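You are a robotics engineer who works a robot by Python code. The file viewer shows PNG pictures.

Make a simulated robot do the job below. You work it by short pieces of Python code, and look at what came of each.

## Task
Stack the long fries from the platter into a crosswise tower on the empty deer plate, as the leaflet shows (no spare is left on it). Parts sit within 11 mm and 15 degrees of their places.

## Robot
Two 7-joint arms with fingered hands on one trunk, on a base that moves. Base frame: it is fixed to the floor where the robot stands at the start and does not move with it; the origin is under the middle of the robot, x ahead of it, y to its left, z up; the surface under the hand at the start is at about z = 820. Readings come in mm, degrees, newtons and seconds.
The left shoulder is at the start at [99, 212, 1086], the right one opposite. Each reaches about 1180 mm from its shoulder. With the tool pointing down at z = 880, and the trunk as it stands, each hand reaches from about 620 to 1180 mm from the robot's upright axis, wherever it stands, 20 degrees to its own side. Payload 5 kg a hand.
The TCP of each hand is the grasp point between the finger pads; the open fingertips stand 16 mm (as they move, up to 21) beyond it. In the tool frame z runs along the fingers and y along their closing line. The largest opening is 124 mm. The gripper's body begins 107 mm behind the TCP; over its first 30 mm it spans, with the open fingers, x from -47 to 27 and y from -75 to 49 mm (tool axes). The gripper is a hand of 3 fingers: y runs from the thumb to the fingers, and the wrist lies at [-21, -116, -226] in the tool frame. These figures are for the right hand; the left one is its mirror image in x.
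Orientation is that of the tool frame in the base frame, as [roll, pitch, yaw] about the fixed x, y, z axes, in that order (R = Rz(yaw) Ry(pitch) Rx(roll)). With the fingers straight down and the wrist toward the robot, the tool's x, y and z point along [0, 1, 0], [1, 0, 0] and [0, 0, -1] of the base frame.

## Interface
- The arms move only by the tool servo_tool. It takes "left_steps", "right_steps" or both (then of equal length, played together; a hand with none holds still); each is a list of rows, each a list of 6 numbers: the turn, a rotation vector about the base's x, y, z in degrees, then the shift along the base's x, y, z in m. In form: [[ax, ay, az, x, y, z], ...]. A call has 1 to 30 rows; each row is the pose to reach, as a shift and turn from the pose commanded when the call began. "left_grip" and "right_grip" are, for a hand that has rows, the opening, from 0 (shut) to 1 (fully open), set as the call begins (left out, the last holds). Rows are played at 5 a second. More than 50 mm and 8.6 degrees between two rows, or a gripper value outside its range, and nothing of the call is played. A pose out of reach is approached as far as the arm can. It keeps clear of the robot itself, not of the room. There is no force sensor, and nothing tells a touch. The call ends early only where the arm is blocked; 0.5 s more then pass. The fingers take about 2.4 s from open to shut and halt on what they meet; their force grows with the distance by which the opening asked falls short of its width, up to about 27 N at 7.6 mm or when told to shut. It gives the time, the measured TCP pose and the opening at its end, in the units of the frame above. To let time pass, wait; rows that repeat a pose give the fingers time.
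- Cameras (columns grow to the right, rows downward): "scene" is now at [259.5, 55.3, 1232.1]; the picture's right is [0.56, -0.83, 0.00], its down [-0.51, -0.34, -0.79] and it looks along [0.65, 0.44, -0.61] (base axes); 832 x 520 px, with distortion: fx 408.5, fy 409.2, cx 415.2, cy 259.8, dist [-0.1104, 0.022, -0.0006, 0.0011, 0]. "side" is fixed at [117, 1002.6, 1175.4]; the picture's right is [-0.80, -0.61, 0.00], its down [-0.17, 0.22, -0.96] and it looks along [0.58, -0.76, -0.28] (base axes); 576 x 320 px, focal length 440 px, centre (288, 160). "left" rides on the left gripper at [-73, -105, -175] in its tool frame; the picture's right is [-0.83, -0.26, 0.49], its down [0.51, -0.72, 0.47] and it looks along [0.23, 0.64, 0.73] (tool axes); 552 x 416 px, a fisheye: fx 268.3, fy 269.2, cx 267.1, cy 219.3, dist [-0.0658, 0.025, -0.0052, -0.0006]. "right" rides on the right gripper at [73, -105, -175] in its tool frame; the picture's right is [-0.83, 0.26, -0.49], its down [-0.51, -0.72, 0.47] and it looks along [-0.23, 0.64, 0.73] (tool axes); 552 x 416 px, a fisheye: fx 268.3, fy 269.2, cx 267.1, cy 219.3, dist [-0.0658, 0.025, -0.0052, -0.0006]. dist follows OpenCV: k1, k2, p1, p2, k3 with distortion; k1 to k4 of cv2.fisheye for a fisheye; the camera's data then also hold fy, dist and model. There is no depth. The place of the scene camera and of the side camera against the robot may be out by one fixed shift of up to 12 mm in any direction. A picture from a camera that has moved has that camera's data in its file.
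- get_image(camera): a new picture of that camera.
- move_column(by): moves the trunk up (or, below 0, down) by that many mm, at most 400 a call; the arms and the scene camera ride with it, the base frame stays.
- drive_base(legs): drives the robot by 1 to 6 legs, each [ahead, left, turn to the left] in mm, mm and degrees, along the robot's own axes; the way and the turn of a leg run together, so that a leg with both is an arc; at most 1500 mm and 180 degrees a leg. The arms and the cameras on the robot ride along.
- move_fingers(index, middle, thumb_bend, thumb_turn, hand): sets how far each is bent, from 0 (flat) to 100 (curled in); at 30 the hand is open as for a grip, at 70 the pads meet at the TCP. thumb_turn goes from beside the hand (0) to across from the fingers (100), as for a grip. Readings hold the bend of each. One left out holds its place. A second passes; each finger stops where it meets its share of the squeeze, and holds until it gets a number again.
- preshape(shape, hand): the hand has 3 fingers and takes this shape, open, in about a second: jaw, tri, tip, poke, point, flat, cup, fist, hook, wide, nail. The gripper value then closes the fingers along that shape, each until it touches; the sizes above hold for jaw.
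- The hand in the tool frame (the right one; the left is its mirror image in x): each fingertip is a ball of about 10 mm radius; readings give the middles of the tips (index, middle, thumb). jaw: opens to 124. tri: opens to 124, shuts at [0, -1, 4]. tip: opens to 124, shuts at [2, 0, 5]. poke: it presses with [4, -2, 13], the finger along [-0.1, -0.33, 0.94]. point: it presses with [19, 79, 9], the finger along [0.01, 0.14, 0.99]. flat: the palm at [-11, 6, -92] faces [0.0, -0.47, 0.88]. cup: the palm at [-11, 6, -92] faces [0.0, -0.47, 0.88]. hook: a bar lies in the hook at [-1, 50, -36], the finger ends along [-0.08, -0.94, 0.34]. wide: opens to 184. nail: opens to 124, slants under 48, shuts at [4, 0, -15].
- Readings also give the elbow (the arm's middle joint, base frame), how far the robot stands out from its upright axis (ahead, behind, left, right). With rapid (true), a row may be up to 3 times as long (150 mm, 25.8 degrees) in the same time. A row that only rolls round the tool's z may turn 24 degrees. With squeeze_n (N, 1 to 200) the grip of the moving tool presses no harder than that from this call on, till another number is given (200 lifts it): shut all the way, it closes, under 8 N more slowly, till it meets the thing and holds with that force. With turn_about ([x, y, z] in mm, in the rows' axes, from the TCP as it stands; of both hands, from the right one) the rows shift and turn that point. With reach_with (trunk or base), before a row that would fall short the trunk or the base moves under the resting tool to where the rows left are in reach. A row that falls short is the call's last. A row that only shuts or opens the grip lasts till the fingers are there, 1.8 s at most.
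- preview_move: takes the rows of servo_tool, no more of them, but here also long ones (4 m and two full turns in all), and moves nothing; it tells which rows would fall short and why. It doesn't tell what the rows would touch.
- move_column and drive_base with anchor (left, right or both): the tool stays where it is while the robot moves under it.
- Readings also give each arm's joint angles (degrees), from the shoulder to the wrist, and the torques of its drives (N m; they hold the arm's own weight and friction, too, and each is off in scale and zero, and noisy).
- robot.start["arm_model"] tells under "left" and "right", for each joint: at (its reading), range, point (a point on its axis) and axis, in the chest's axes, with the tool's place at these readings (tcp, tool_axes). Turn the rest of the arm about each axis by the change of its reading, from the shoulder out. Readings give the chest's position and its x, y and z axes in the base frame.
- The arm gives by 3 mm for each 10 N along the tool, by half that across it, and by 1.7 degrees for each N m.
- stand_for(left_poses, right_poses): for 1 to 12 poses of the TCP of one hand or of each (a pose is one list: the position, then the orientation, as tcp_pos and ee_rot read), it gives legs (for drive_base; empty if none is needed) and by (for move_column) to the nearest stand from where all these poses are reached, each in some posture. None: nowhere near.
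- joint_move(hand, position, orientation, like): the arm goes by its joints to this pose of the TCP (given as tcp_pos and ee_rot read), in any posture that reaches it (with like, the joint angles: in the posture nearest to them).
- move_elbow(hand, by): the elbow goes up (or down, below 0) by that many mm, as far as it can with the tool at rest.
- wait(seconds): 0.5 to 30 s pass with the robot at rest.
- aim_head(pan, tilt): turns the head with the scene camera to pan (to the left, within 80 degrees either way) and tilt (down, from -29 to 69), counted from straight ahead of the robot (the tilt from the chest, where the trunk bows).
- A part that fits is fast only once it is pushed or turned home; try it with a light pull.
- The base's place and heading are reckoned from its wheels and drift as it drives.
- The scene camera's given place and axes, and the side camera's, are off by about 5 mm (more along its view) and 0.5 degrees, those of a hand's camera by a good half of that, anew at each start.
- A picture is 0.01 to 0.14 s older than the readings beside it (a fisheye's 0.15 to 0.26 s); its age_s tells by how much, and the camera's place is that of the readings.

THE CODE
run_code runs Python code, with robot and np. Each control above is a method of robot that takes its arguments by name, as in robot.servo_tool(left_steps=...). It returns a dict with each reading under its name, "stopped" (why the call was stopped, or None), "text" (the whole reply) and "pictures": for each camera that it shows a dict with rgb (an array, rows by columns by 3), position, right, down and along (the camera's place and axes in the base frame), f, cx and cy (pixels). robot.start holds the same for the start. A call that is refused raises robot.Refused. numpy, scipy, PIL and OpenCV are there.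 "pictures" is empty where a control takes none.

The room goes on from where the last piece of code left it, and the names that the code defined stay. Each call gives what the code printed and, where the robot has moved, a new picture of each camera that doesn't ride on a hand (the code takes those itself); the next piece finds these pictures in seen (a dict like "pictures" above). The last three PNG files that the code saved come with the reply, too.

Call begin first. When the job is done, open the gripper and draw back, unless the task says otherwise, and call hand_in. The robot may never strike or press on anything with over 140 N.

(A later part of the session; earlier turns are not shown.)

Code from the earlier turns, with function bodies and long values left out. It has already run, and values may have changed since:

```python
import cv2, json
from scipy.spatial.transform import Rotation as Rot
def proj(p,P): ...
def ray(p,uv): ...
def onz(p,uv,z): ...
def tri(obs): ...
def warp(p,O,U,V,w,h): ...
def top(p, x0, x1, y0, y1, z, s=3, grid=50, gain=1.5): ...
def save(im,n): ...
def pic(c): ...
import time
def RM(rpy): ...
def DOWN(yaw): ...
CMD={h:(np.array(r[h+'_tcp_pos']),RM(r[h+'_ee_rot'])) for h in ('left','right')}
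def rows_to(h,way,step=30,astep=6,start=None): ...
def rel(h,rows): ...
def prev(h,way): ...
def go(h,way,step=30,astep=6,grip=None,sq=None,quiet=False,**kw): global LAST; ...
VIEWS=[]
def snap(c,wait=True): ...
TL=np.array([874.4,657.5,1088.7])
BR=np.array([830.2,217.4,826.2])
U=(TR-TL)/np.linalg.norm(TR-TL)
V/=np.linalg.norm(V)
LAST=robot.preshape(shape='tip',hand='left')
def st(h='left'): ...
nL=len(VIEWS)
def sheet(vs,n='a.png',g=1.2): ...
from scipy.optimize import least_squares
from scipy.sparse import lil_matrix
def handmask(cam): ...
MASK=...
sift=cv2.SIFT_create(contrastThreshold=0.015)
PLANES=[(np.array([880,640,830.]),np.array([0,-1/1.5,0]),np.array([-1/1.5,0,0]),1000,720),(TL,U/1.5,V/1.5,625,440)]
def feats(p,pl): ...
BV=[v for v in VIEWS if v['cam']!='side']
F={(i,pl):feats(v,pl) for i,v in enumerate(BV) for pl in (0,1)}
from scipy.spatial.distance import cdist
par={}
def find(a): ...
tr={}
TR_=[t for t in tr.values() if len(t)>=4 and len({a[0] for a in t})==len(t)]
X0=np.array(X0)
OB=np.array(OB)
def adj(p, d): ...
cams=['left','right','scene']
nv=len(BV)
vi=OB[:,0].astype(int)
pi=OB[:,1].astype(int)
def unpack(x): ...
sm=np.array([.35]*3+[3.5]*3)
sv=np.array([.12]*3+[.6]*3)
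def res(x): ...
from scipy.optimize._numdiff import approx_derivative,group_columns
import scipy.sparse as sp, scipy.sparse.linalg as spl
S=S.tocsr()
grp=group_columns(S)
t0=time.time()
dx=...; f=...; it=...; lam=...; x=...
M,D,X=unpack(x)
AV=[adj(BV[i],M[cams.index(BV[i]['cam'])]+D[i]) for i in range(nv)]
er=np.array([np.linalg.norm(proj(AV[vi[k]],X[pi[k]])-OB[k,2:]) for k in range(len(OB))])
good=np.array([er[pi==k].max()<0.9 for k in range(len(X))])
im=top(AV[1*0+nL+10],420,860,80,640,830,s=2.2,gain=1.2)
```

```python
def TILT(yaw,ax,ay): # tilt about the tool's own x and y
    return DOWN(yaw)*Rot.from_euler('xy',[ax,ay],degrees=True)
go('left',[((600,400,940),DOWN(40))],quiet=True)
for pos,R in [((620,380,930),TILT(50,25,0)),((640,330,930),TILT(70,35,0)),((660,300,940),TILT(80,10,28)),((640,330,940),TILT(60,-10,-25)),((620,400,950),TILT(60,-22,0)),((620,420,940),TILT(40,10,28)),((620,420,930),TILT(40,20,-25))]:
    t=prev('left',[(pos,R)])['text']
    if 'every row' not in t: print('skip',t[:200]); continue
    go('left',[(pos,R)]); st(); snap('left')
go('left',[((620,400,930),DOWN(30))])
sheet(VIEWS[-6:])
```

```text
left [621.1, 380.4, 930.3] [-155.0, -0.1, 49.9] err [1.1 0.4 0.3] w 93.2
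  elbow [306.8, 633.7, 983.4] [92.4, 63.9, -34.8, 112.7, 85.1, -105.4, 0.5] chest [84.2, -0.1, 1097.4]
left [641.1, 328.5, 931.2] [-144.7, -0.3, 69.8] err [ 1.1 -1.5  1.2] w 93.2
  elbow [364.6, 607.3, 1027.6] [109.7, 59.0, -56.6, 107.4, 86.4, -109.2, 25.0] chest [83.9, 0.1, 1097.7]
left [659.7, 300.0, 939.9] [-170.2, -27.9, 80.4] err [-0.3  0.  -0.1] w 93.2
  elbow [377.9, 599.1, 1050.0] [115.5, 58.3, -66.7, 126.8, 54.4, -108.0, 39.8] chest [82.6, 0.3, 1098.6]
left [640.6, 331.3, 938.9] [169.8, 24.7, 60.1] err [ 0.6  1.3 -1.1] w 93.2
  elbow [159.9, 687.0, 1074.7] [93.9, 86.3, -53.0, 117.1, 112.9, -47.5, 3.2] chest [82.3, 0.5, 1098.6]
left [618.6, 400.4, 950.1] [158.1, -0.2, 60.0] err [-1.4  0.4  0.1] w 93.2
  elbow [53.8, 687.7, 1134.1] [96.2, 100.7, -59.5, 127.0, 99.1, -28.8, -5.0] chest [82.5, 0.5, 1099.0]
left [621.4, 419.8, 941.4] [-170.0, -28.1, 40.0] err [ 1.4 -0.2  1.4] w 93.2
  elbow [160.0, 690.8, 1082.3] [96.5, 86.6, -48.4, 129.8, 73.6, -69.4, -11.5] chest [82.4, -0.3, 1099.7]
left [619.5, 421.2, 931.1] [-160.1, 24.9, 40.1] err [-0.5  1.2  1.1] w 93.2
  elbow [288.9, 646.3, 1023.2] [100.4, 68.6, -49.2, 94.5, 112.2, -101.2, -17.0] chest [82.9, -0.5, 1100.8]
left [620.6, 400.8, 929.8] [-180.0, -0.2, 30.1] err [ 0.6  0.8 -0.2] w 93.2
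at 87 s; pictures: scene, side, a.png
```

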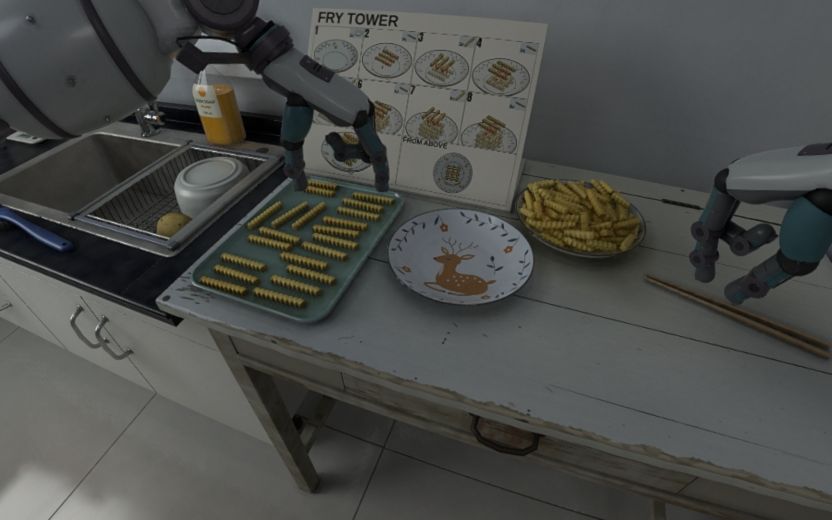

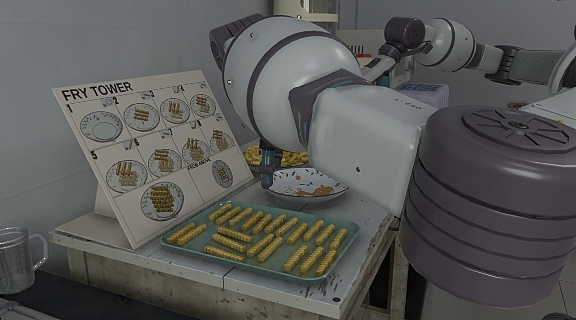

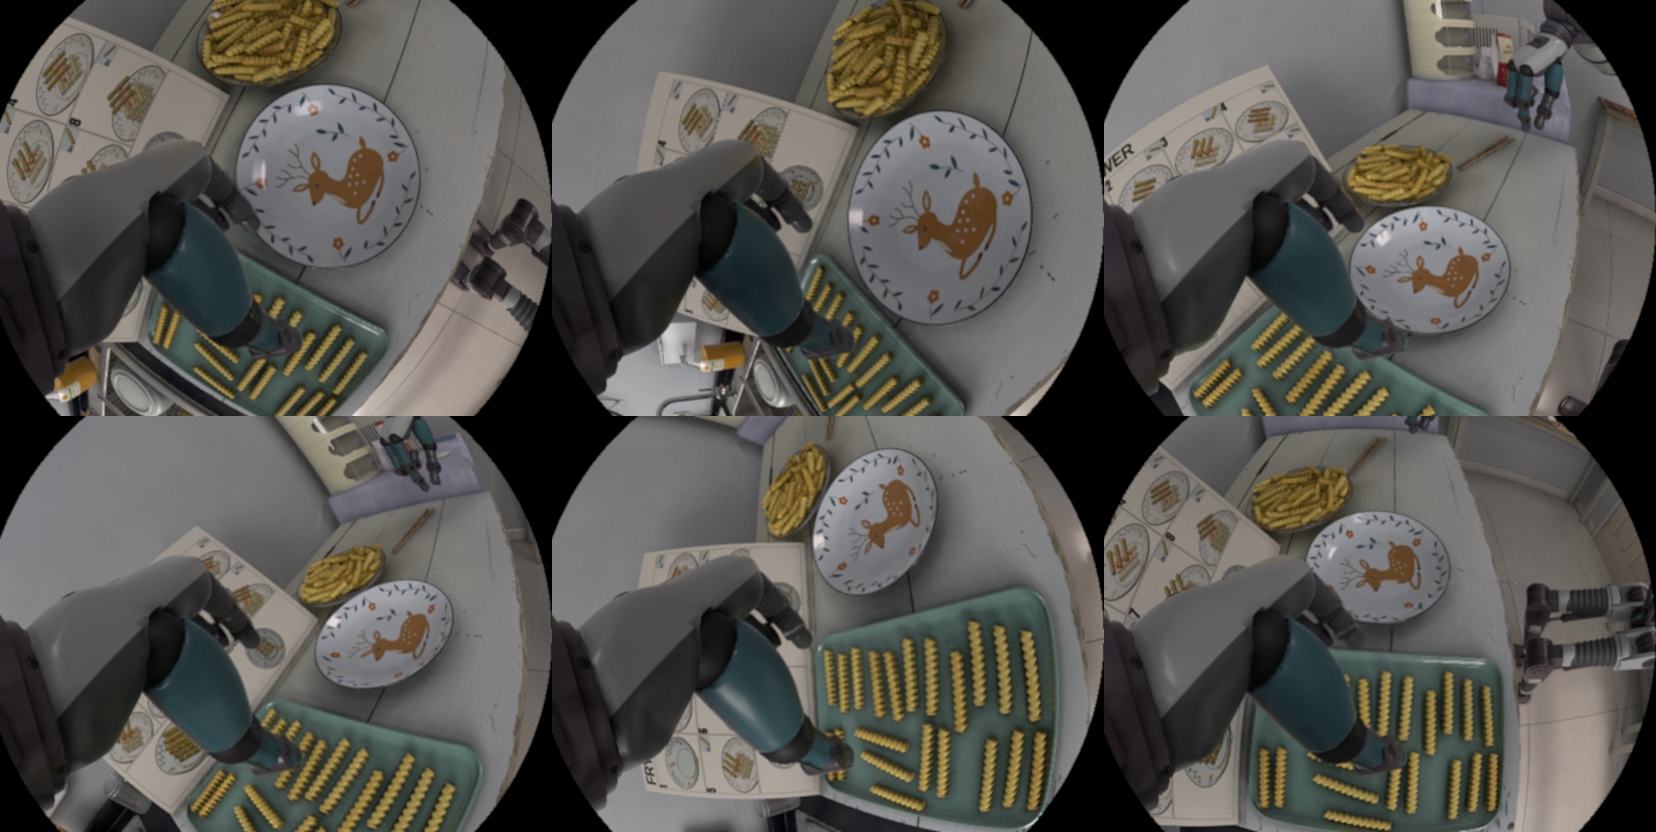

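```python
def BA(BV,tmax=50):
    F={(i,pl):feats(v,pl) for i,v in enumerate(BV) for pl in (0,1)}
    par={}
    def find(a):
        while par.setdefault(a,a)!=a: par[a]=par[par[a]];a=par[a]
        return a
    for pl in (0,1):
      for i in range(len(BV)):
        for j in range(i):
            A,B=F[i,pl],F[j,pl]
            if A is None or B is None: continue
            D=cdist(A[2],B[2]); G=cdist(A[0],B[0]); D[G>(25 if pl==0 else 12)]=1e4
            b=D.argmin(1);a=D.argmin(0);s=np.sort(D,1)
            if s.shape[1]<2: continue
            for k in np.where((a[b]==np.arange(len(b)))&(s[:,0]<180)&(s[:,0]<0.68*s[:,1]))[0]:
                par[find((i,pl,k))]=find((j,pl,b[k]))
    tr={}
    for a in list(par): tr.setdefault(find(a),[]).append(a)
    T=[t for t in tr.values() if len(t)>=5 and len({a[0] for a in t})==len(t)]
    X0=[];OB=[];DS=[]
    for t in T:
        X,e=tri([(BV[i],F[i,pl][1][k]) for i,pl,k in t])
        if max(e)<9 and 790<X[2]<1100:
            for i,pl,k in t: OB.append((i,len(X0),*F[i,pl][1][k]));DS.append((pl,F[i,pl][2][k]))
            X0.append(X)
    X0=np.array(X0);OB=np.array(OB);nv=len(BV);vi=OB[:,0].astype(int);pi=OB[:,1].astype(int)
    def unpack(x): return x[:18].reshape(3,6),x[18:18+6*nv].reshape(nv,6),x[18+6*nv:].reshape(-1,3)
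    sm=np.array([.35]*3+[5]*3);sv=np.array([.08]*3+[.55]*3)
    sel=[np.where(vi==i)[0] for i in range(nv)]
    def res(x):
        M,D,X=unpack(x);out=np.zeros((len(OB),2))
        for i in range(nv):
            s=sel[i]
            if len(s): out[s]=proj(adj(BV[i],M[cams.index(BV[i]['cam'])]+D[i]),X[pi[s]])-OB[s,2:]
        e=out/0.3; n=np.linalg.norm(e,axis=1,keepdims=True)+1e-9
        e=e/n*np.sqrt(4*np.log1p(n*n/4))
        return np.r_[e.ravel(),(M/sm).ravel(),(D/sv).ravel()]
    x=np.r_[np.zeros(18+6*nv),X0.ravel()]
    S=lil_matrix((2*len(OB)+18+6*nv,len(x)),dtype=int)
    for k in range(len(OB)):
        c=cams.index(BV[vi[k]]['cam'])
        for rr in (2*k,2*k+1):
            S[rr,6*c:6*c+6]=1;S[rr,18+6*vi[k]:24+6*vi[k]]=1;S[rr,18+6*nv+3*pi[k]:21+6*nv+3*pi[k]]=1
    for k in range(18+6*nv): S[2*len(OB)+k,k]=1
    S=S.tocsr();grp=group_columns(S);lam=1e-4;t0=time.time()
    for it in range(40):
        f=res(x);J=approx_derivative(res,x,method='2-point',abs_step=1e-5,sparsity=(S,grp)).tocsc()
        H=(J.T@J).tocsc()
        while True:
            dx=spl.spsolve(H+lam*sp.diags(H.diagonal()),-J.T@f)
            if (res(x+dx)**2).sum()<(f**2).sum() or lam>1e3: break
            lam*=10
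        x=x+dx;lam=max(lam/10,1e-10)
        if time.time()-t0>tmax or np.abs(dx[:18+6*nv]).max()<2e-3: break
    M,D,X=unpack(x)
    AV=[adj(BV[i],M[cams.index(BV[i]['cam'])]+D[i]) for i in range(nv)]
    er=np.zeros(len(OB))
    for i in range(nv): er[sel[i]]=np.linalg.norm(proj(AV[i],X[pi[sel[i]]])-OB[sel[i],2:],axis=1)
    print(it,len(X),np.median(er));print(M);print(D.std(0))
    return M,D,X,AV,OB,DS,er
BV=[v for v in VIEWS if v['cam']!='side']
M,D,X,AV,OB,DS,er=BA(BV)
MOUNT={c:M[i].copy() for i,c in enumerate(cams)}
pi=OB[:,1].astype(int)
good=np.array([er[pi==k].max()<0.9 for k in range(len(X))])
tb=good&(X[:,2]<828)&(X[:,1]<330)&(X[:,0]<650);print('table',np.median(X[tb,2]),X[tb,2].std(),tb.sum())
rr_=np.hypot(X[:,0]-665,X[:,1]-230);print('plate',np.median(X[good&(rr_<45),2]))
fr=good&(X[:,1]>350)&(X[:,0]<740);print('fries',np.percentile(X[fr,2],[10,50,90]))
```

```text
15 1372 0.1983593046756303
[[ 0.01 -0.17 -0.03  2.02  2.95  6.12]
 [-0.02 -0.03 -0.08  2.11  1.37 -3.96]
 [ 0.21 -0.29 -0.26  1.09  0.17 11.06]]
[0.05 0.05 0.05 0.67 0.47 0.57]
table 820.4563519675086 2.4406551800418823 25
plate 828.2359744213188
fries [831.61 833.45 834.54]
at 87 s; pictures: none, as the robot has not moved
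```

```python
def topm(p,x0,x1,y0,y1,z,s):
    w,h=int((y1-y0)*s),int((x1-x0)*s)
    uu,vv=np.meshgrid(np.arange(w),np.arange(h))
    P=np.stack([x1-vv/s,y1-uu/s,np.full(uu.shape,float(z))],-1)
    q=proj(p,P).astype(np.float32)
    im=cv2.remap(p['rgb'],q[...,0],q[...,1],cv2.INTER_CUBIC).astype(np.float32)
    m=cv2.remap(MASK[p['cam']],q[...,0],q[...,1],cv2.INTER_NEAREST)>0
    d=P-p['position'];dist=np.linalg.norm(d,axis=-1);cz=-d[...,2]/dist
    return im,m*(cz**6)/dist**2
def comp(vs,x0,x1,y0,y1,z,s):
    A=0;W=0
    for p in vs:
        im,w=topm(p,x0,x1,y0,y1,z,s);w=w**2;A=A+im*w[...,None];W=W+w
    return A/(W[...,None]+1e-30)
def grid(im,x0,x1,y0,y1,s,g=50,gain=1.3):
    im=np.clip(im*gain,0,255).astype(np.uint8).copy()
    for x in range(int(np.ceil(x0/g)*g),int(x1)+1,g):
        r=int((x1-x)*s); cv2.putText(im,str(x),(2,r+4),0,0.45,(255,0,0),1)
        for y in range(int(np.ceil(y0/g)*g),int(y1)+1,g): cv2.drawMarker(im,(int((y1-y)*s),r),(255,0,0),cv2.MARKER_CROSS,7,1)
    for y in range(int(np.ceil(y0/g)*g),int(y1)+1,g): cv2.putText(im,str(y),(int((y1-y)*s)-14,14),0,0.45,(255,0,0),1)
    return im
LV=[v for v in AV if v['cam']=='left']
C=comp(LV,410,780,310,620,833,3)
save(grid(C,410,780,310,620,3),'a.png')
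# plate rim: maximise darkness of the rim line
from scipy.ndimage import map_coordinates
from scipy.optimize import minimize
GR=[cv2.GaussianBlur(cv2.cvtColor(v['rgb'],cv2.COLOR_RGB2GRAY).astype(np.float32),(0,0),0.8) for v in AV]
th=np.linspace(0,2*np.pi,120,endpoint=False)
def rimc(x):
    P=np.stack([x[0]+x[3]*np.cos(th),x[1]+x[3]*np.sin(th),0*th+x[2]],-1);tot=[]
    for v,g in zip(AV,GR):
        q=proj(v,P);ok=map_coordinates(MASK[v['cam']],q[:,::-1].T,order=0)>0
        tot.append((map_coordinates(g,q[:,::-1].T,order=1)/g.mean())[ok])
    return np.concatenate(tot).mean()
best=min((minimize(rimc,[665,230,z0,r0],method='Nelder-Mead',options=dict(initial_simplex=np.array([[665,230,z0,r0]]*5)+np.vstack([np.zeros(4),np.eye(4)*1.5]),xatol=0.05,fatol=1e-5)) for z0 in (854,858) for r0 in (97,99)),key=lambda r:r.fun)
print(best.x,best.fun); PC=best.x[:2].copy()
rr_=np.hypot(X[:,0]-PC[0],X[:,1]-PC[1])
for a in range(0,100,6):
    s=good&(rr_>=a)&(rr_<a+6)
    if s.any(): print(a,s.sum(),np.median(rr_[s]).round(1),np.median(X[s,2]).round(1))
C2=comp(LV,550,780,115,345,best.x[2],3);im=grid(C2,550,780,115,345,3)
cv2.circle(im,(int((345-PC[1])*3),int((780-PC[0])*3)),int(best.x[3]*3),(0,255,0),1);save(im,'b.png')
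```

```text
[662.27 231.18 854.35 102.83] 0.8660646080970764
18 5 18.1 828.1
24 4 27.6 828.2
30 11 34.2 828.3
36 9 38.8 828.3
42 12 43.9 828.1
48 4 50.0 828.5
54 7 57.0 829.2
60 3 62.6 830.4
66 3 69.8 833.8
72 20 75.2 836.6
78 14 80.5 838.8
84 32 86.7 843.7
90 36 92.5 849.2
96 2 96.9 851.3
at 87 s; pictures: a.png, b.png
```

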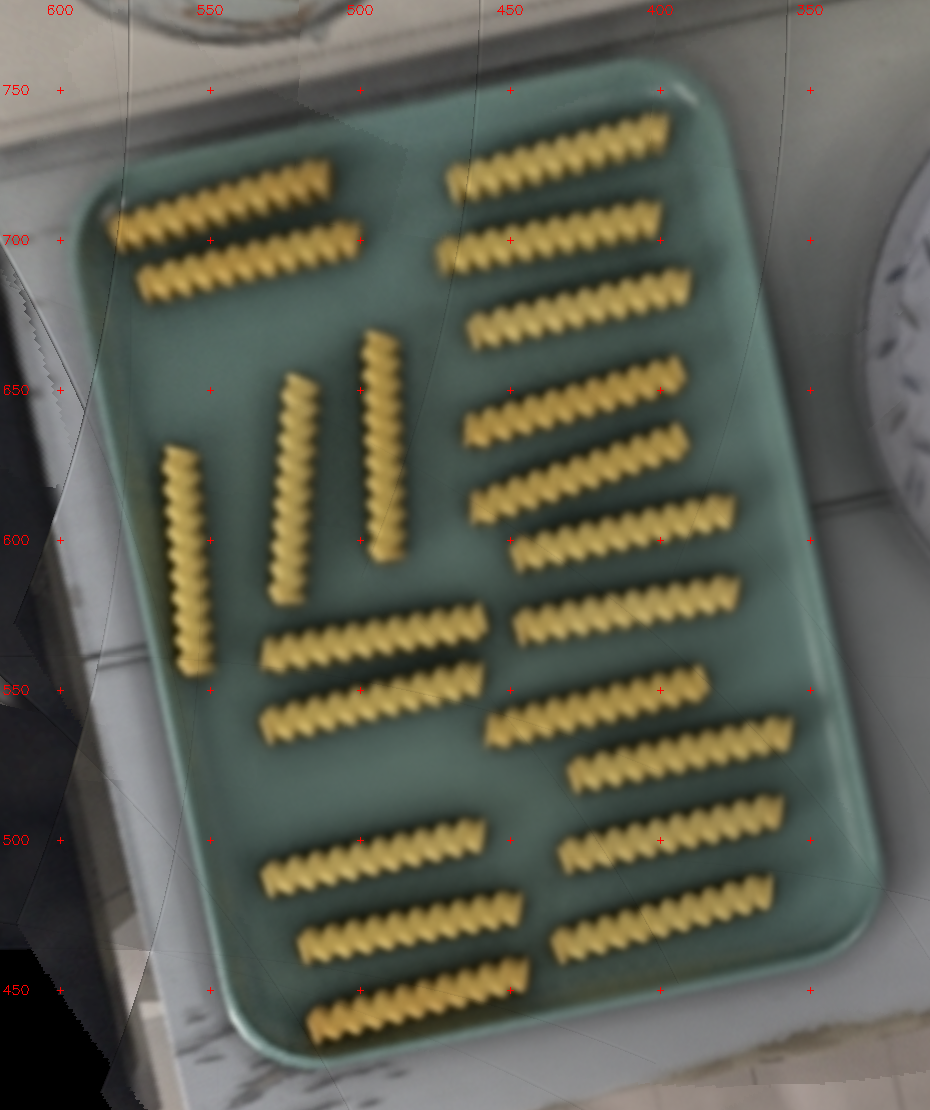

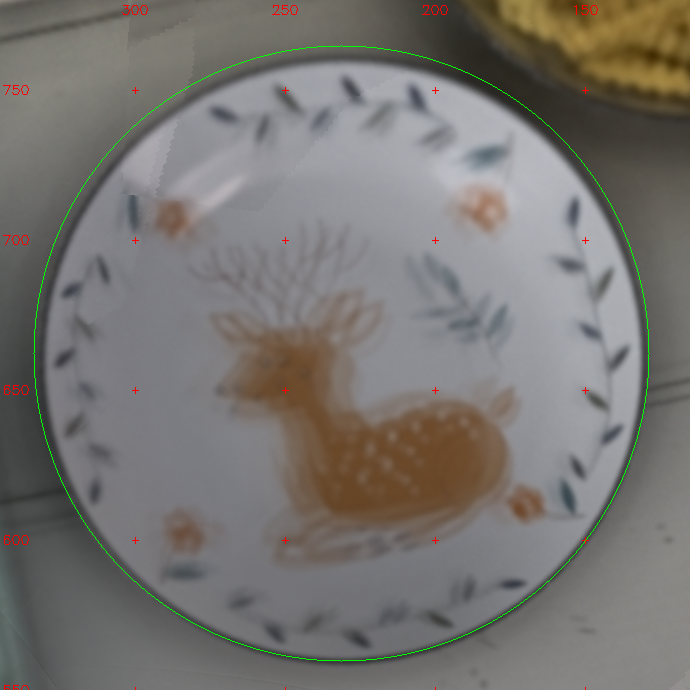

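```python
from scipy import ndimage as ndi
def yel(im):
    im=im.astype(np.float32); return (im[...,0]-im[...,2])/(im.sum(-1)+30)
def findfries(C,x1,y1,s):
    m=(yel(C)>0.13)&(C[...,0]>0.55*np.percentile(C[...,0][yel(C)>0.13],80))
    lab,n=ndi.label(ndi.binary_opening(m,iterations=2));out=[]
    for k in range(1,n+1):
        rr,cc=np.nonzero(lab==k)
        if len(rr)<300*s*s: continue
        P=np.c_[x1-rr/s,y1-cc/s];c=P.mean(0);w,v=np.linalg.eigh(np.cov(P.T));d=v[:,1]
        a=np.degrees(np.arctan2(d[1],d[0]))
        a=(a+45)%180-45;d=np.array([np.cos(np.radians(a)),np.sin(np.radians(a))])
        t=(P-c)@d;lo,hi=np.percentile(t,[0.7,99.3]);c=c+d*(lo+hi)/2
        out.append((c[0],c[1],a,hi-lo+1,len(rr)/s/s/(hi-lo+1)))
    return np.array(out)
FR=findfries(C,780,620,3)
FR=FR[np.lexsort((FR[:,0],FR[:,1]>470))]
for i,f in enumerate(FR): print(i,f)
im=grid(C,410,780,310,620,3)
for i,f in enumerate(FR): cv2.putText(im,str(i),(int((620-f[1])*3)-8,int((780-f[0])*3)+6),0,0.7,(0,0,255),2)
save(im,'a.png')
# ridge fit of the plate rim
RG=[cv2.GaussianBlur(g,(0,0),0.5)-cv2.GaussianBlur(g,(0,0),2.0) for g in GR]
def rimc(x):
    P=np.stack([x[0]+x[3]*np.cos(th),x[1]+x[3]*np.sin(th),0*th+x[2]],-1);tot=[]
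    for v,g in zip(AV,RG):
        q=proj(v,P);ok=map_coordinates(MASK[v['cam']],q[:,::-1].T,order=0)>0
        tot.append((map_coordinates(g,q[:,::-1].T,order=1))[ok])
    return np.concatenate(tot).mean()
best=min((minimize(rimc,[660.3,230.2,z0,r0],method='Nelder-Mead',options=dict(initial_simplex=np.array([[660.3,230.2,z0,r0]]*5)+np.vstack([np.zeros(4),np.eye(4)*1]),xatol=0.05,fatol=1e-4)) for z0 in (854,858) for r0 in (99,100)),key=lambda r:r.fun)
print(best.x,best.fun); PC=best.x[:2].copy()
# side-on close views of a fry
tiles=[]
for v in [AV[i] for i in (0,4,5,19,20,21)]:
    T=np.r_[FR[10,:2],830]
    d=T-v['position']; d/=np.linalg.norm(d); U_=np.cross(d,[0,0,1]);U_/=np.linalg.norm(U_);V_=np.cross(d,U_)
    tiles.append(warp(v,T-U_*55-V_*45,U_*0.25,V_*0.25,440,360))
save(np.clip(np.vstack([np.hstack(tiles[:3]),np.hstack(tiles[3:])])*1.5,0,255).astype(np.uint8),'b.png')
```

```text
0 [473.71 399.14 105.12  75.33  10.08]
1 [501.97 396.38 102.27  75.36  10.26]
2 [528.49 393.33 101.56  75.35  10.42]
3 [544.19 421.3  103.34  75.45  10.58]
4 [576.71 411.3   99.58  75.17  10.47]
5 [602.39 412.46 102.04  75.11  10.43]
6 [621.71 427.28 108.78  75.51  10.51]
7 [645.76 428.79 105.93  75.64  10.69]
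8 [677.2  426.91 102.8   74.84  10.85]
9 [700.92 436.99 100.69  74.65  11.19]
10 [727.59 433.67 104.88  74.26  11.47]
11 [446.57 480.68 104.33  74.94  10.18]
12 [470.71 483.4  100.7   75.21  10.33]
13 [494.19 495.57 102.3   75.2   10.29]
14 [545.91 496.04 102.95  75.23  10.44]
15 [567.03 495.56  99.41  75.42  10.59]
16 [592.89 557.85   4.32  75.61  10.6 ]
17 [616.43 522.55  -3.87  75.24  10.49]
18 [631.03 492.58   1.78  75.63  10.74]
19 [692.82 537.06 102.73  74.9   11.35]
20 [711.84 546.9  105.56  74.79  11.09]
[660.59 230.6  854.66 101.12] -8.690298080444336
at 87 s; pictures: a.png, b.png
```

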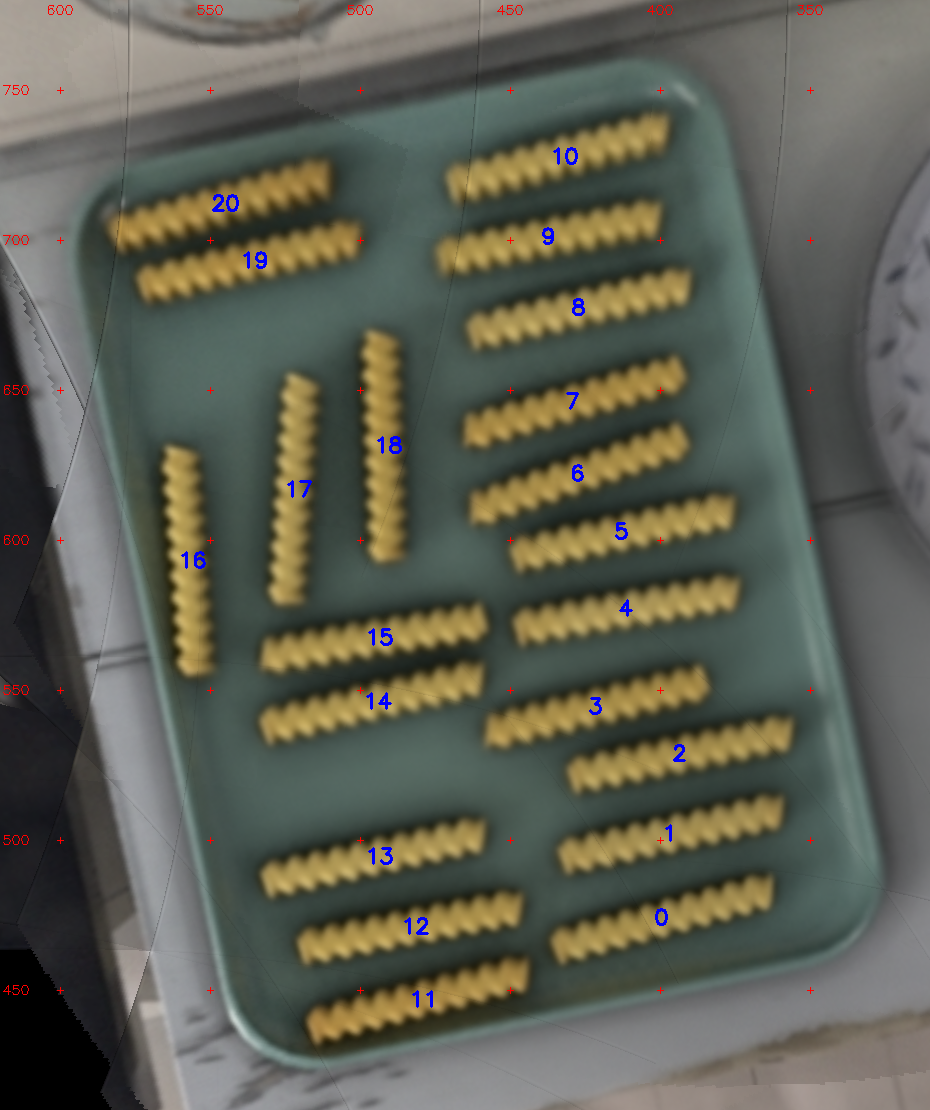

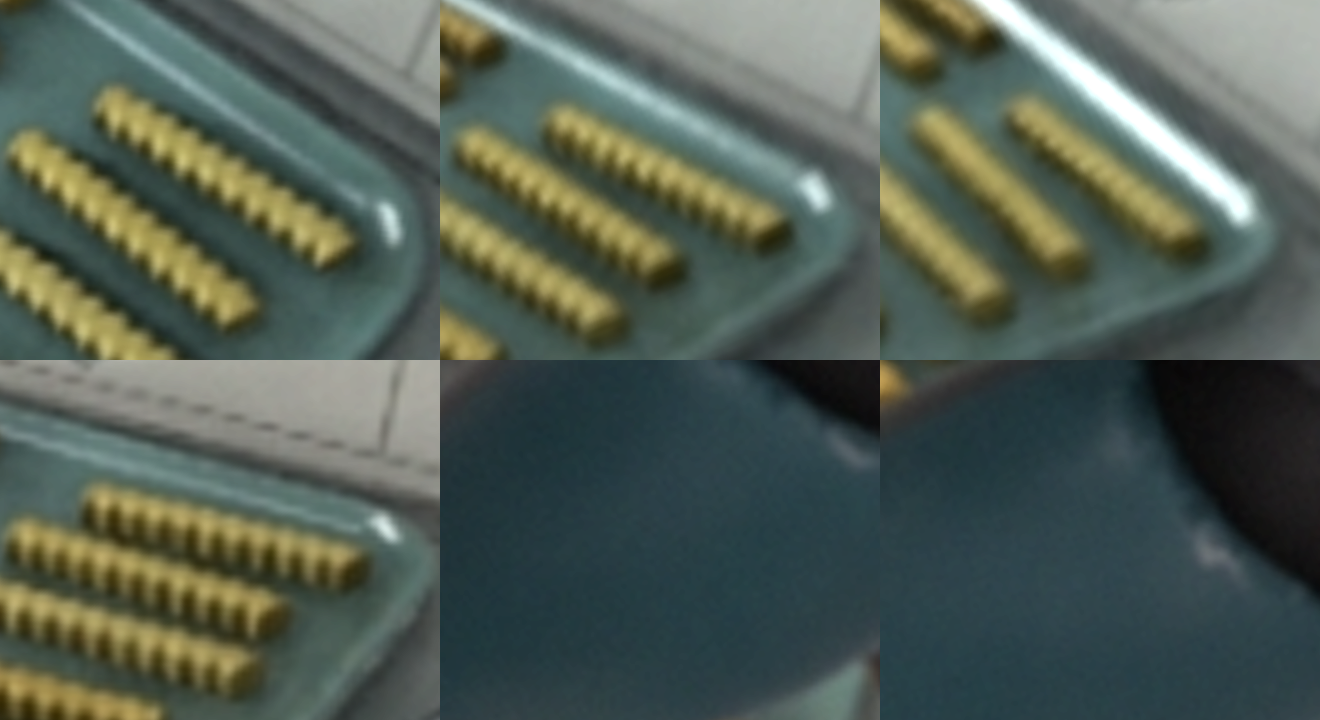

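```python
# map for localisation
MAPD={pl:np.array([d for (q,d),e in zip(DS,er) if q==pl and e<0.7]) for pl in (0,1)}
MAPI={pl:np.array([k for (q,d),e,k in zip(DS,er,pi) if q==pl and e<0.7]) for pl in (0,1)}
MAPX=X.copy(); MAPOK=np.array([np.median(er[pi==k])<0.45 for k in range(len(X))])
def loc(p,verbose=False):
    q=adj(p,MOUNT[p['cam']]);PX=[];UV=[]
    for pl in (0,1):
        f=feats(q,pl)
        if f is None: continue
        ok=MAPOK[MAPI[pl]];I=MAPI[pl][ok]
        pr=proj(q,MAPX[I]);D=cdist(f[2],MAPD[pl][ok]);D[cdist(f[1],pr)>3.5]=1e4
        b=D.argmin(1);s=D.min(1)<200
        PX+=list(MAPX[I[b[s]]]);UV+=list(f[1][s])
    PX=np.array(PX);UV=np.array(UV)
    if len(PX)<12:
        q['n']=len(PX);q['sd']=np.ones(3)*9;q['tcp_t']=p.get('tcp');q['rot_t']=p.get('rot');return q
    sv=np.array([.07]*3+[.6]*3)
    def res(d):
        e=(proj(adj(q,d),PX)-UV)/0.35;n=np.linalg.norm(e,axis=1,keepdims=True)+1e-9
        return np.r_[(e/n*np.sqrt(4*np.log1p(n*n/4))).ravel(),d/sv]
    o=least_squares(res,np.zeros(6));q2=adj(q,o.x);q2['n']=int((np.linalg.norm(proj(q2,PX)-UV,axis=1)<0.8).sum())
    if 'tcp' in p:
        A=np.stack([q['right'],q['down'],q['along']],1);B=np.stack([q2['right'],q2['down'],q2['along']],1);dR=B@A.T
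        q2['tcp_t']=q2['position']+dR@(p['tcp']-q['position']);q2['rot_t']=Rot.from_matrix(dR)*p['rot']
    if verbose: print('loc n',len(PX),q2['n'],'d',o.x,'tcp',q2.get('tcp_t'))
    return q2
def look(c='left',v=False):
    global LAST
    LAST=robot.wait(seconds=0.5)
    p=robot.get_image(camera=c)['pictures'][c];p['cam']=c
    if c in('left','right'): p['tcp']=np.array(LAST[c+'_tcp_pos']);p['rot']=RM(LAST[c+'_ee_rot'])
    return loc(p,v)
t0=time.time()
for i in range(2): q=look('left',True)
print(time.time()-t0,CMD['left'][0],LAST['left_tcp_pos'])
qs=look('scene',True)
def dirv(a): return np.array([np.cos(np.radians(a)),np.sin(np.radians(a)),0])
tiles=[]
for k in (13,1,4):
    f=FR[k];d=dirv(f[2]);n=dirv(f[2]-90)
    im=warp(qs,np.r_[f[:2],845]-n*5.5+d*50,-d/10,[0,0,-0.1],1000,300)
    im=np.clip(im*1.8,0,255).astype(np.uint8)
    for z in (820,825,830,835,840): cv2.line(im,(0,(845-z)*10),(90,(845-z)*10),(255,0,0),1);cv2.putText(im,str(z),(0,(845-z)*10),0,0.5,(255,0,0),1);cv2.line(im,(910,(845-z)*10),(1000,(845-z)*10),(255,0,0),1)
    tiles.append(im)
save(np.vstack(tiles),'a.png')
```

```text
loc n 286 257 d [-0.03  0.04  0.07 -0.46  0.43 -0.31] tcp [620.97 401.48 930.36]
loc n 297 268 d [-0.02  0.05  0.06 -0.5   0.53 -0.24] tcp [621.03 401.39 930.29]
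8.508604049682617 [620. 400. 930.] [620.8, 400.7, 930.2]
loc n 605 550 d [-0.03 -0.01 -0.02 -0.17 -0.37 -0.13] tcp None
at 89 s; pictures: scene, side, a.png
```

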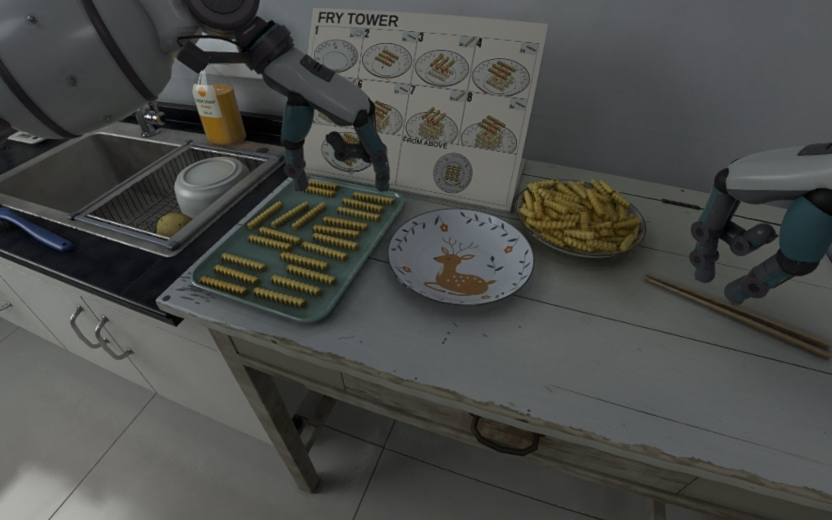

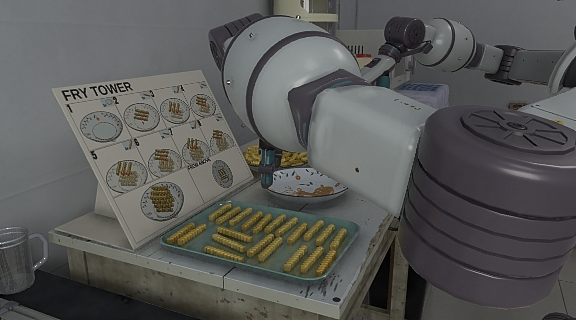

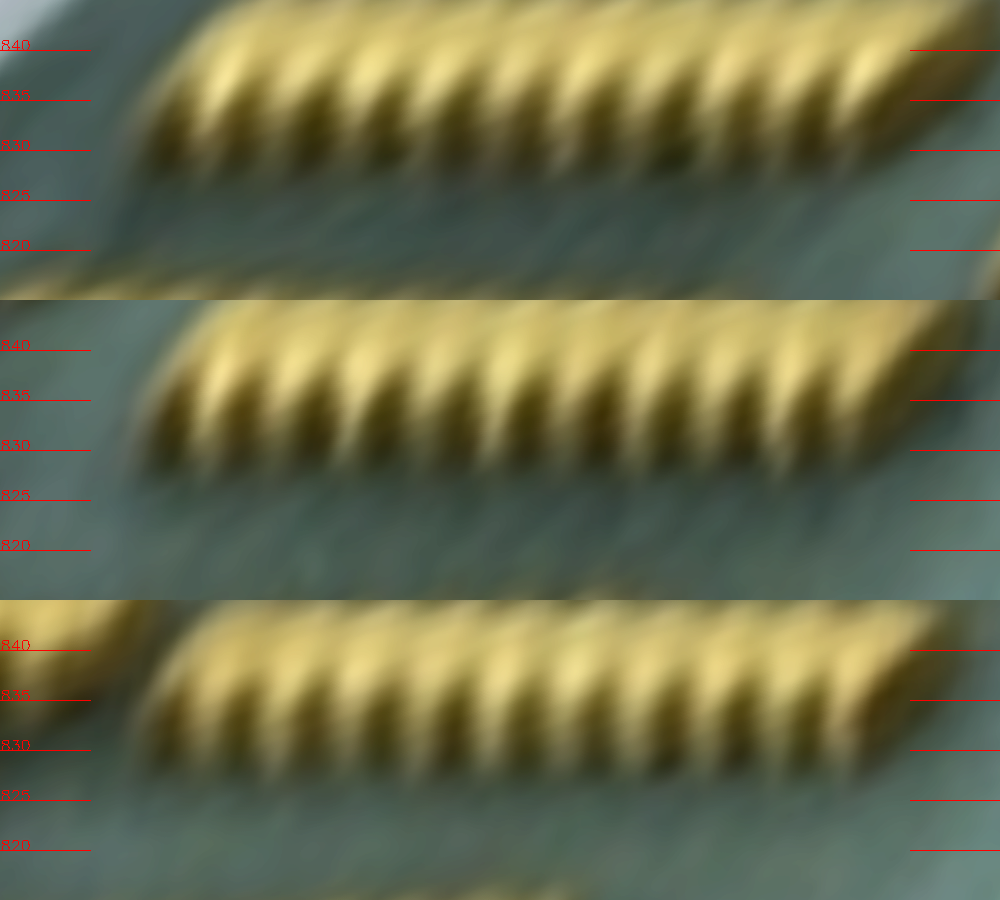

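```python
st()
LAST=robot.move_elbow(hand='left',by=100); st(); print(LAST['left_tcp_pos'])
go('left',[((518,500,900),DOWN(12.7))],grip=0.3,sq=4); st()
go('left',[((518,500,850),None,15)]); st()
q=look('left',True)
log=[]
for z in (846,844,843,842,841,840,839,838):
    go('left',[((518,500,z),None)],quiet=True)
    q=look('left')
    print(z,LAST['left_tcp_pos'],q['tcp_t'],q['n'],LAST['left_fingertips'][0],LAST['left_fingertips'][2],LAST['left_joint torques'])
    log.append(q)
    if q['tcp_t'][2]-z-(log[0]['tcp_t'][2]-846)>1.3: break
go('left',[((518,500,850),None)])
sheet([log[0],log[len(log)//2],log[-1]])
```

```text
elbow [182.8, 682.1, 1059.9] [90.2, 82.6, -42.7, 112.6, 110.0, -70.8, -32.9] chest [83.1, -0.6, 1100.8]
  elbow [174.5, 682.0, 1122.2] [161.0, 84.2, -119.1, 112.6, 116.3, -63.1, -36.5] chest [81.9, -0.3, 1100.1]
[620.2, 400.5, 929.4]
left [518.5, 500.7, 899.9] [179.5, -0.3, 12.8] err [ 0.5  0.7 -0.1] w 39.1
  elbow [78.3, 690.8, 1061.8] [156.7, 97.7, -113.8, 110.9, 122.0, -80.4, -63.8] chest [81.9, 0.8, 1105.1]
left [517.3, 501.8, 850.7] [179.8, 0.0, 12.9] err [-0.7  1.8  0.7] w 37.3
  elbow [73.7, 690.7, 1073.0] [148.9, 97.5, -113.3, 110.7, 121.2, -74.9, -67.7] chest [80.8, 0.5, 1108.1]
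loc n 31 24 d [-0.01 -0.12  0.   -1.17  0.34  0.09] tcp [518.55 501.75 851.67]
846 [517.9, 500.6, 845.3] [519.02 500.29 845.34] 26 [-1.3, 28.8, 4.9] [-0.4, -29.2, 3.9] [13.61, -18.08, 13.75, 2.55, 0.58, 0.21, 0.18]
844 [518.9, 500.2, 845.0] [519.54 499.23 846.1 ] 23 [-1.3, 28.8, 4.9] [-0.4, -29.2, 3.9] [13.28, -18.66, 13.69, 1.61, 0.6, 0.22, 0.31]
left [518.5, 500.6, 849.9] [179.8, -0.1, 12.9] err [ 0.5  0.6 -0.1] w 37.3
at 99 s; pictures: scene, side, a.png
```

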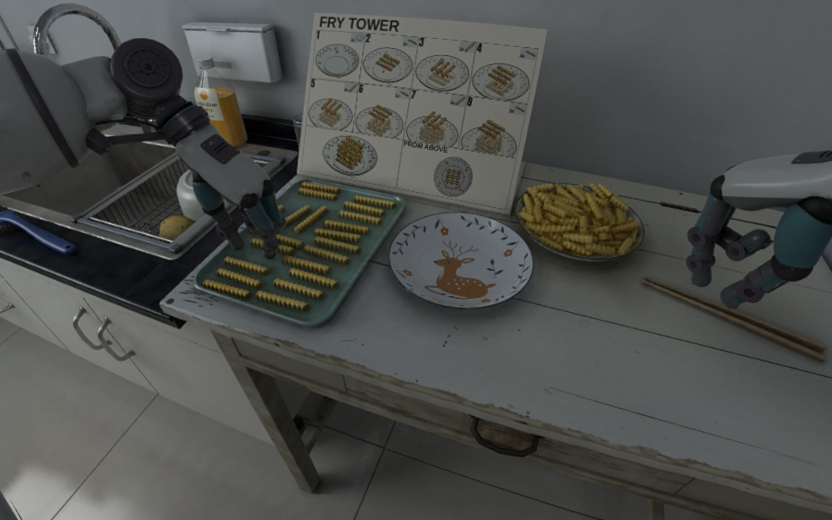

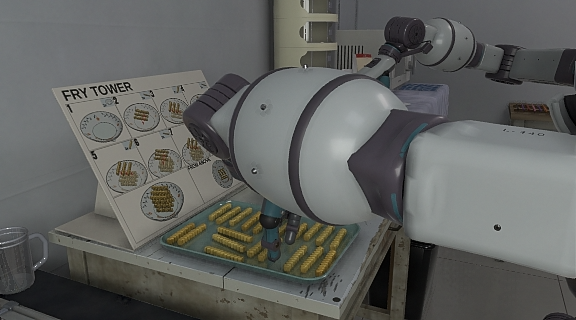

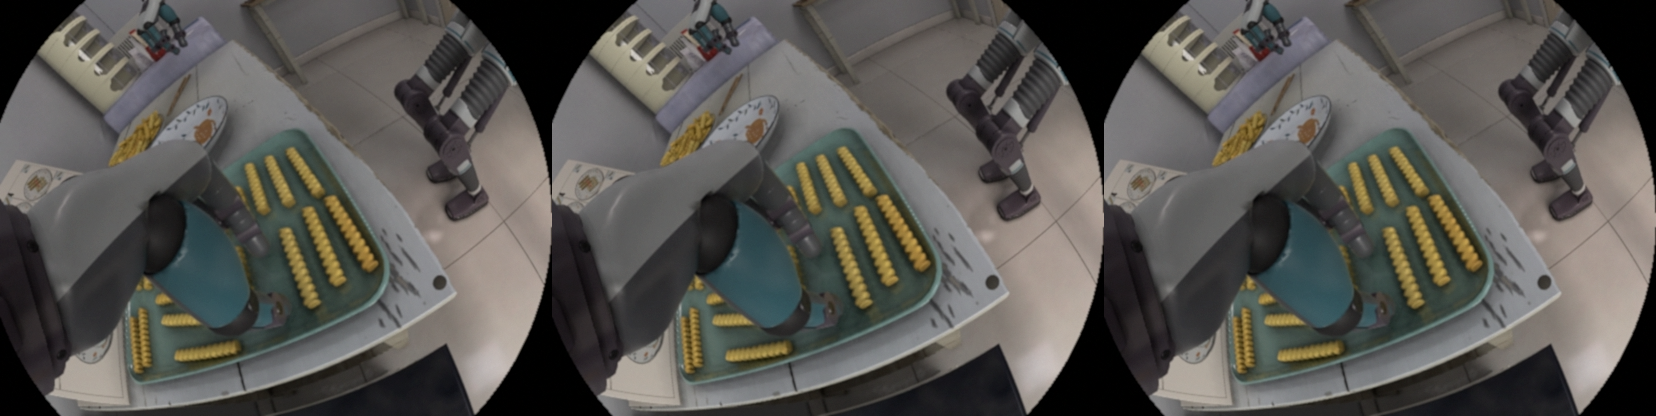

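```python
def gray(p): 
    g=cv2.cvtColor(p['rgb'],cv2.COLOR_RGB2GRAY).astype(np.float32); return np.clip(g*100/g[MASK[p['cam']]>0].mean(),0,255).astype(np.uint8)
def relmove(a,b,zf=lambda P:832+0*P[:,0]):
    ga,gb=gray(a),gray(b)
    c=cv2.goodFeaturesToTrack(ga,400,0.01,5,mask=cv2.erode(MASK[a['cam']],np.ones((15,15),np.uint8)))
    P=onz(a,c[:,0],832);uu=P[:,0]*0.9755+P[:,1]*0.22;vv=-P[:,0]*0.22+P[:,1]*0.9755
    ok=(uu>505)&(uu<845)&(vv<440)&(vv>-100)&(ray(a,c[:,0])[:,2]<0)
    c=c[ok];P=P[ok]
    g0=proj(b,P).astype(np.float32)[:,None]
    c2,s,e=cv2.calcOpticalFlowPyrLK(ga,gb,c,g0,winSize=(13,13),maxLevel=1,flags=cv2.OPTFLOW_USE_INITIAL_FLOW)
    ok=s[:,0]>0;P=P[ok];UV=c2[ok,0]
    o=least_squares(lambda d:np.r_[((proj(adj(b,d),P)-UV)/0.15).ravel(),d/np.array([.15]*3+[1.5]*3)],np.zeros(6),loss='soft_l1')
    b2=adj(b,o.x);A=np.stack([b['right'],b['down'],b['along']],1);B=np.stack([b2['right'],b2['down'],b2['along']],1);dR=B@A.T
    b2['tcp_t']=b2['position']+dR@(b['tcp_t']-b['position']);b2['rot_t']=Rot.from_matrix(dR)*b['rot_t']
    return b2
def raw(c='left'):
    global LAST
    LAST=robot.wait(seconds=0.5)
    p=robot.get_image(camera=c)['pictures'][c];p['cam']=c
    if c in('left','right'): p['tcp_t']=p['tcp']=np.array(LAST[c+'_tcp_pos']);p['rot_t']=p['rot']=RM(LAST[c+'_ee_rot'])
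    return adj(p,MOUNT[c])
print(log[0]['tcp_t'],relmove(log[0],log[1])['tcp_t'])
q0=look('left',True);qp=q0
for z in (848,846,845,844,843,842,841,840):
    go('left',[((518,500,z),None)],quiet=True)
    q=relmove(q0,raw())
    print(z,LAST['left_tcp_pos'],q['tcp_t'],LAST['left_fingertips'][0],LAST['left_fingertips'][2],LAST['left_joint torques'])
    if q['tcp_t'][2]-z>2.6: break
go('left',[((518,500,850),None)])
```

```text
Traceback (most recent call last):
  File "code17", line 23, in <module>
    print(log[0]['tcp_t'],relmove(log[0],log[1])['tcp_t'])
                          ~~~~~~~^^^^^^^^^^^^^^^
  File "code17", line 11, in relmove
    c2,s,e=cv2.calcOpticalFlowPyrLK(ga,gb,c,g0,winSize=(13,13),maxLevel=1,flags=cv2.OPTFLOW_USE_INITIAL_FLOW)
           ~~~~~~~~~~~~~~~~~~~~~~~~^^^^^^^^^^^^^^^^^^^^^^^^^^^^^^^^^^^^^^^^^^^^^^^^^^^^^^^^^^^^^^^^^^^^^^^^^^
cv2.error: OpenCV(4.12.0) :-1: error: (-5:Bad argument) in function 'calcOpticalFlowPyrLK'
> Overload resolution failed:
>  - Layout of the output array nextPts is incompatible with cv::Mat
>  - Expected Ptr<cv::UMat> for argument 'nextPts'
at 99 s; pictures: none, as the robot has not moved
```

```python
def relmove(a,b):
    ga,gb=gray(a),gray(b)
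    c=cv2.goodFeaturesToTrack(ga,400,0.01,5,mask=cv2.erode(MASK[a['cam']],np.ones((15,15),np.uint8)))
    P=onz(a,c[:,0],832);uu=P[:,0]*0.9755+P[:,1]*0.22;vv=-P[:,0]*0.22+P[:,1]*0.9755
    ok=(uu>505)&(uu<845)&(vv<440)&(vv>-100)&(ray(a,c[:,0])[:,2]<0)
    c=np.ascontiguousarray(c[ok]);P=P[ok]
    g0=np.ascontiguousarray(proj(b,P).astype(np.float32).reshape(-1,1,2))
    c2,s,e=cv2.calcOpticalFlowPyrLK(ga,gb,c,g0,winSize=(13,13),maxLevel=1,flags=cv2.OPTFLOW_USE_INITIAL_FLOW)
    ok=s[:,0]>0;P=P[ok];UV=c2[ok,0]
    o=least_squares(lambda d:np.r_[((proj(adj(b,d),P)-UV)/0.15).ravel(),d/np.array([.15]*3+[1.5]*3)],np.zeros(6),loss='soft_l1')
    b2=adj(b,o.x);A=np.stack([b['right'],b['down'],b['along']],1);B=np.stack([b2['right'],b2['down'],b2['along']],1);dR=B@A.T
    b2['tcp_t']=b2['position']+dR@(b['tcp_t']-b['position']);b2['rot_t']=Rot.from_matrix(dR)*b['rot_t']
    return b2
print(log[0]['tcp_t'],relmove(log[0],log[1])['tcp_t'])
q0=look('left',True);qp=q0
for z in (848,846,845,844,843,842,841,840):
    go('left',[((518,500,z),None)],quiet=True)
    q=relmove(q0,raw())
    print(z,LAST['left_tcp_pos'],q['tcp_t'],LAST['left_fingertips'][0],LAST['left_fingertips'][2],LAST['left_joint torques'])
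    if q['tcp_t'][2]-z>2.6: break
go('left',[((518,500,850),None)])
```

```text
[519.02 500.29 845.34] [519.89 499.16 846.36]
loc n 33 28 d [-0.04 -0.03  0.    0.03  0.87  0.49] tcp [519.19 501.27 849.23]
848 [518.3, 501.0, 848.1] [518.71 500.13 849.24] [-1.3, 28.8, 4.9] [-0.4, -29.2, 3.9] [13.02, -17.9, 14.32, 1.84, 0.55, 0.25, 0.33]
846 [517.0, 501.0, 845.6] [516.99 501.24 843.87] [-1.3, 28.8, 4.9] [-0.4, -29.2, 3.9] [13.82, -17.9, 14.13, 2.4, 0.39, 0.21, 0.2]
845 [517.6, 501.2, 844.6] [518.58 500.43 845.6 ] [-1.3, 28.8, 4.9] [-0.4, -29.2, 3.9] [13.15, -18.45, 14.47, 1.67, 0.54, 0.37, 0.31]
844 [518.3, 500.4, 843.2] [519.04 501.26 842.63] [-1.3, 28.8, 4.9] [-0.4, -29.2, 3.9] [13.62, -18.42, 13.71, 2.01, 0.56, 0.27, 0.29]
843 [517.7, 500.0, 843.5] [518.27 500.17 842.99] [-1.3, 28.8, 4.9] [-0.4, -29.2, 3.9] [14.21, -17.7, 13.8, 2.3, 0.47, 0.29, 0.24]
842 [517.6, 501.0, 842.1] [518.67 501.13 841.63] [-1.3, 28.8, 4.9] [-0.4, -29.2, 3.9] [14.62, -18.51, 13.93, 1.92, 0.62, 0.23, 0.29]
841 [517.6, 500.9, 841.5] [518.44 501.85 841.34] [-1.3, 28.8, 4.9] [-0.4, -29.2, 3.9] [12.57, -16.97, 14.19, 2.56, 0.47, 0.25, 0.34]
840 [517.6, 500.8, 841.5] [518.48 501.77 841.41] [-1.3, 28.8, 4.9] [-0.4, -29.2, 3.9] [12.72, -17.37, 13.05, 1.9, 0.36, 0.21, 0.25]
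left [518.5, 500.4, 850.7] [179.8, -0.1, 12.9] err [0.5 0.4 0.7] w 37.6
at 108 s; pictures: scene, side
```

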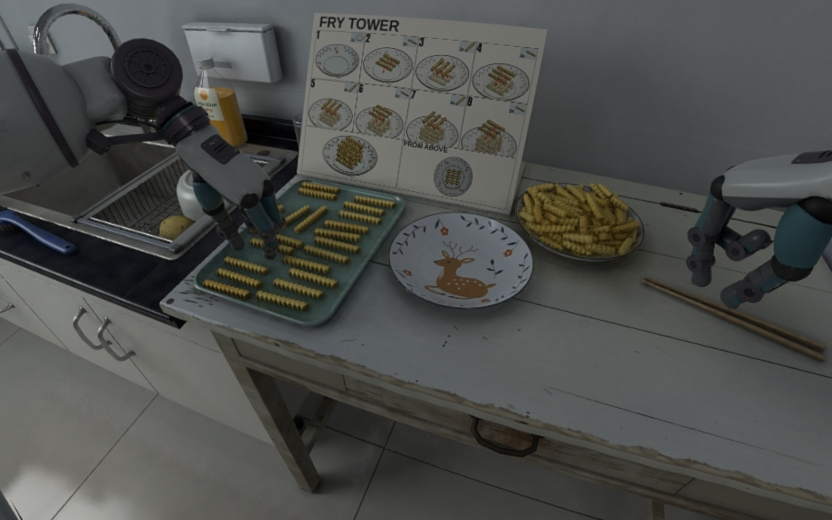

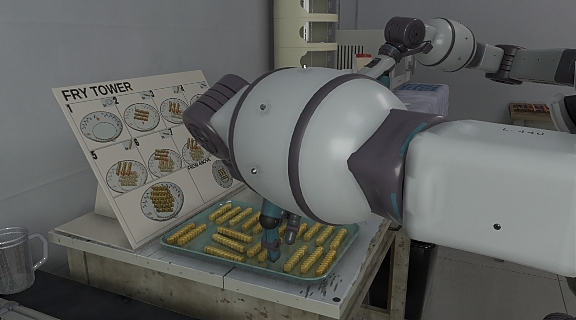

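```python
q0=look('left',True)
go('left',[((518,500,870),None)],quiet=True)
go('left',[((518,500,850),None)],quiet=True)
def raw0(c='left'):
    r=robot.get_image(camera=c);p=r['pictures'][c];p['cam']=c
    p['tcp_t']=p['tcp']=np.array(LAST[c+'_tcp_pos']);p['rot_t']=p['rot']=RM(LAST[c+'_ee_rot'])
    return adj(p,MOUNT[c])
L=[(raw0(),LAST)]
for i in range(10):
    L.append((raw(),LAST))
for p,l in L:
    q=relmove(q0,p);print(l['clock'],l['left_tcp_pos'],q['tcp_t'],q['position'],l['chest position'],p['age_s'])
```

```text
loc n 27 21 d [ 0.    0.01  0.02  0.21 -0.31  0.26] tcp [518.7  500.2  850.36]
109.3 [517.6, 500.4, 848.8] [517.7  500.37 851.42] [ 425.81  585.27 1019.02] [80.8, 0.5, 1108.1] 0.212
109.8 [517.4, 500.2, 849.0] [517.43 500.38 849.61] [ 425.22  585.18 1017.1 ] [80.7, 0.4, 1108.1] 0.223
110.3 [517.4, 500.2, 849.1] [517.5  500.45 849.68] [ 425.29  585.29 1017.05] [80.6, 0.3, 1108.1] 0.201
110.8 [517.4, 500.2, 849.1] [517.5  500.45 849.69] [ 425.28  585.3  1017.05] [80.6, 0.3, 1108.1] 0.212
111.3 [517.4, 500.2, 849.1] [517.49 500.45 849.69] [ 425.28  585.28 1017.06] [80.6, 0.3, 1108.1] 0.224
111.8 [517.4, 500.2, 849.1] [517.5  500.44 849.7 ] [ 425.29  585.27 1017.08] [80.6, 0.3, 1108.1] 0.201
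112.3 [517.4, 500.2, 849.1] [517.5  500.45 849.7 ] [ 425.29  585.27 1017.08] [80.6, 0.3, 1108.1] 0.213
112.8 [517.4, 500.2, 849.1] [517.5  500.42 849.69] [ 425.29  585.26 1017.06] [80.6, 0.3, 1108.1] 0.224
113.3 [517.4, 500.2, 849.1] [517.5  500.44 849.71] [ 425.3   585.28 1017.09] [80.6, 0.3, 1108.1] 0.202
113.8 [517.4, 500.2, 849.1] [517.5  500.44 849.7 ] [ 425.3   585.27 1017.08] [80.6, 0.3, 1108.1] 0.213
114.4 [517.4, 500.2, 849.1] [517.5  500.44 849.7 ] [ 425.28  585.27 1017.06] [80.6, 0.3, 1108.1] 0.224
at 114 s; pictures: scene, side
```

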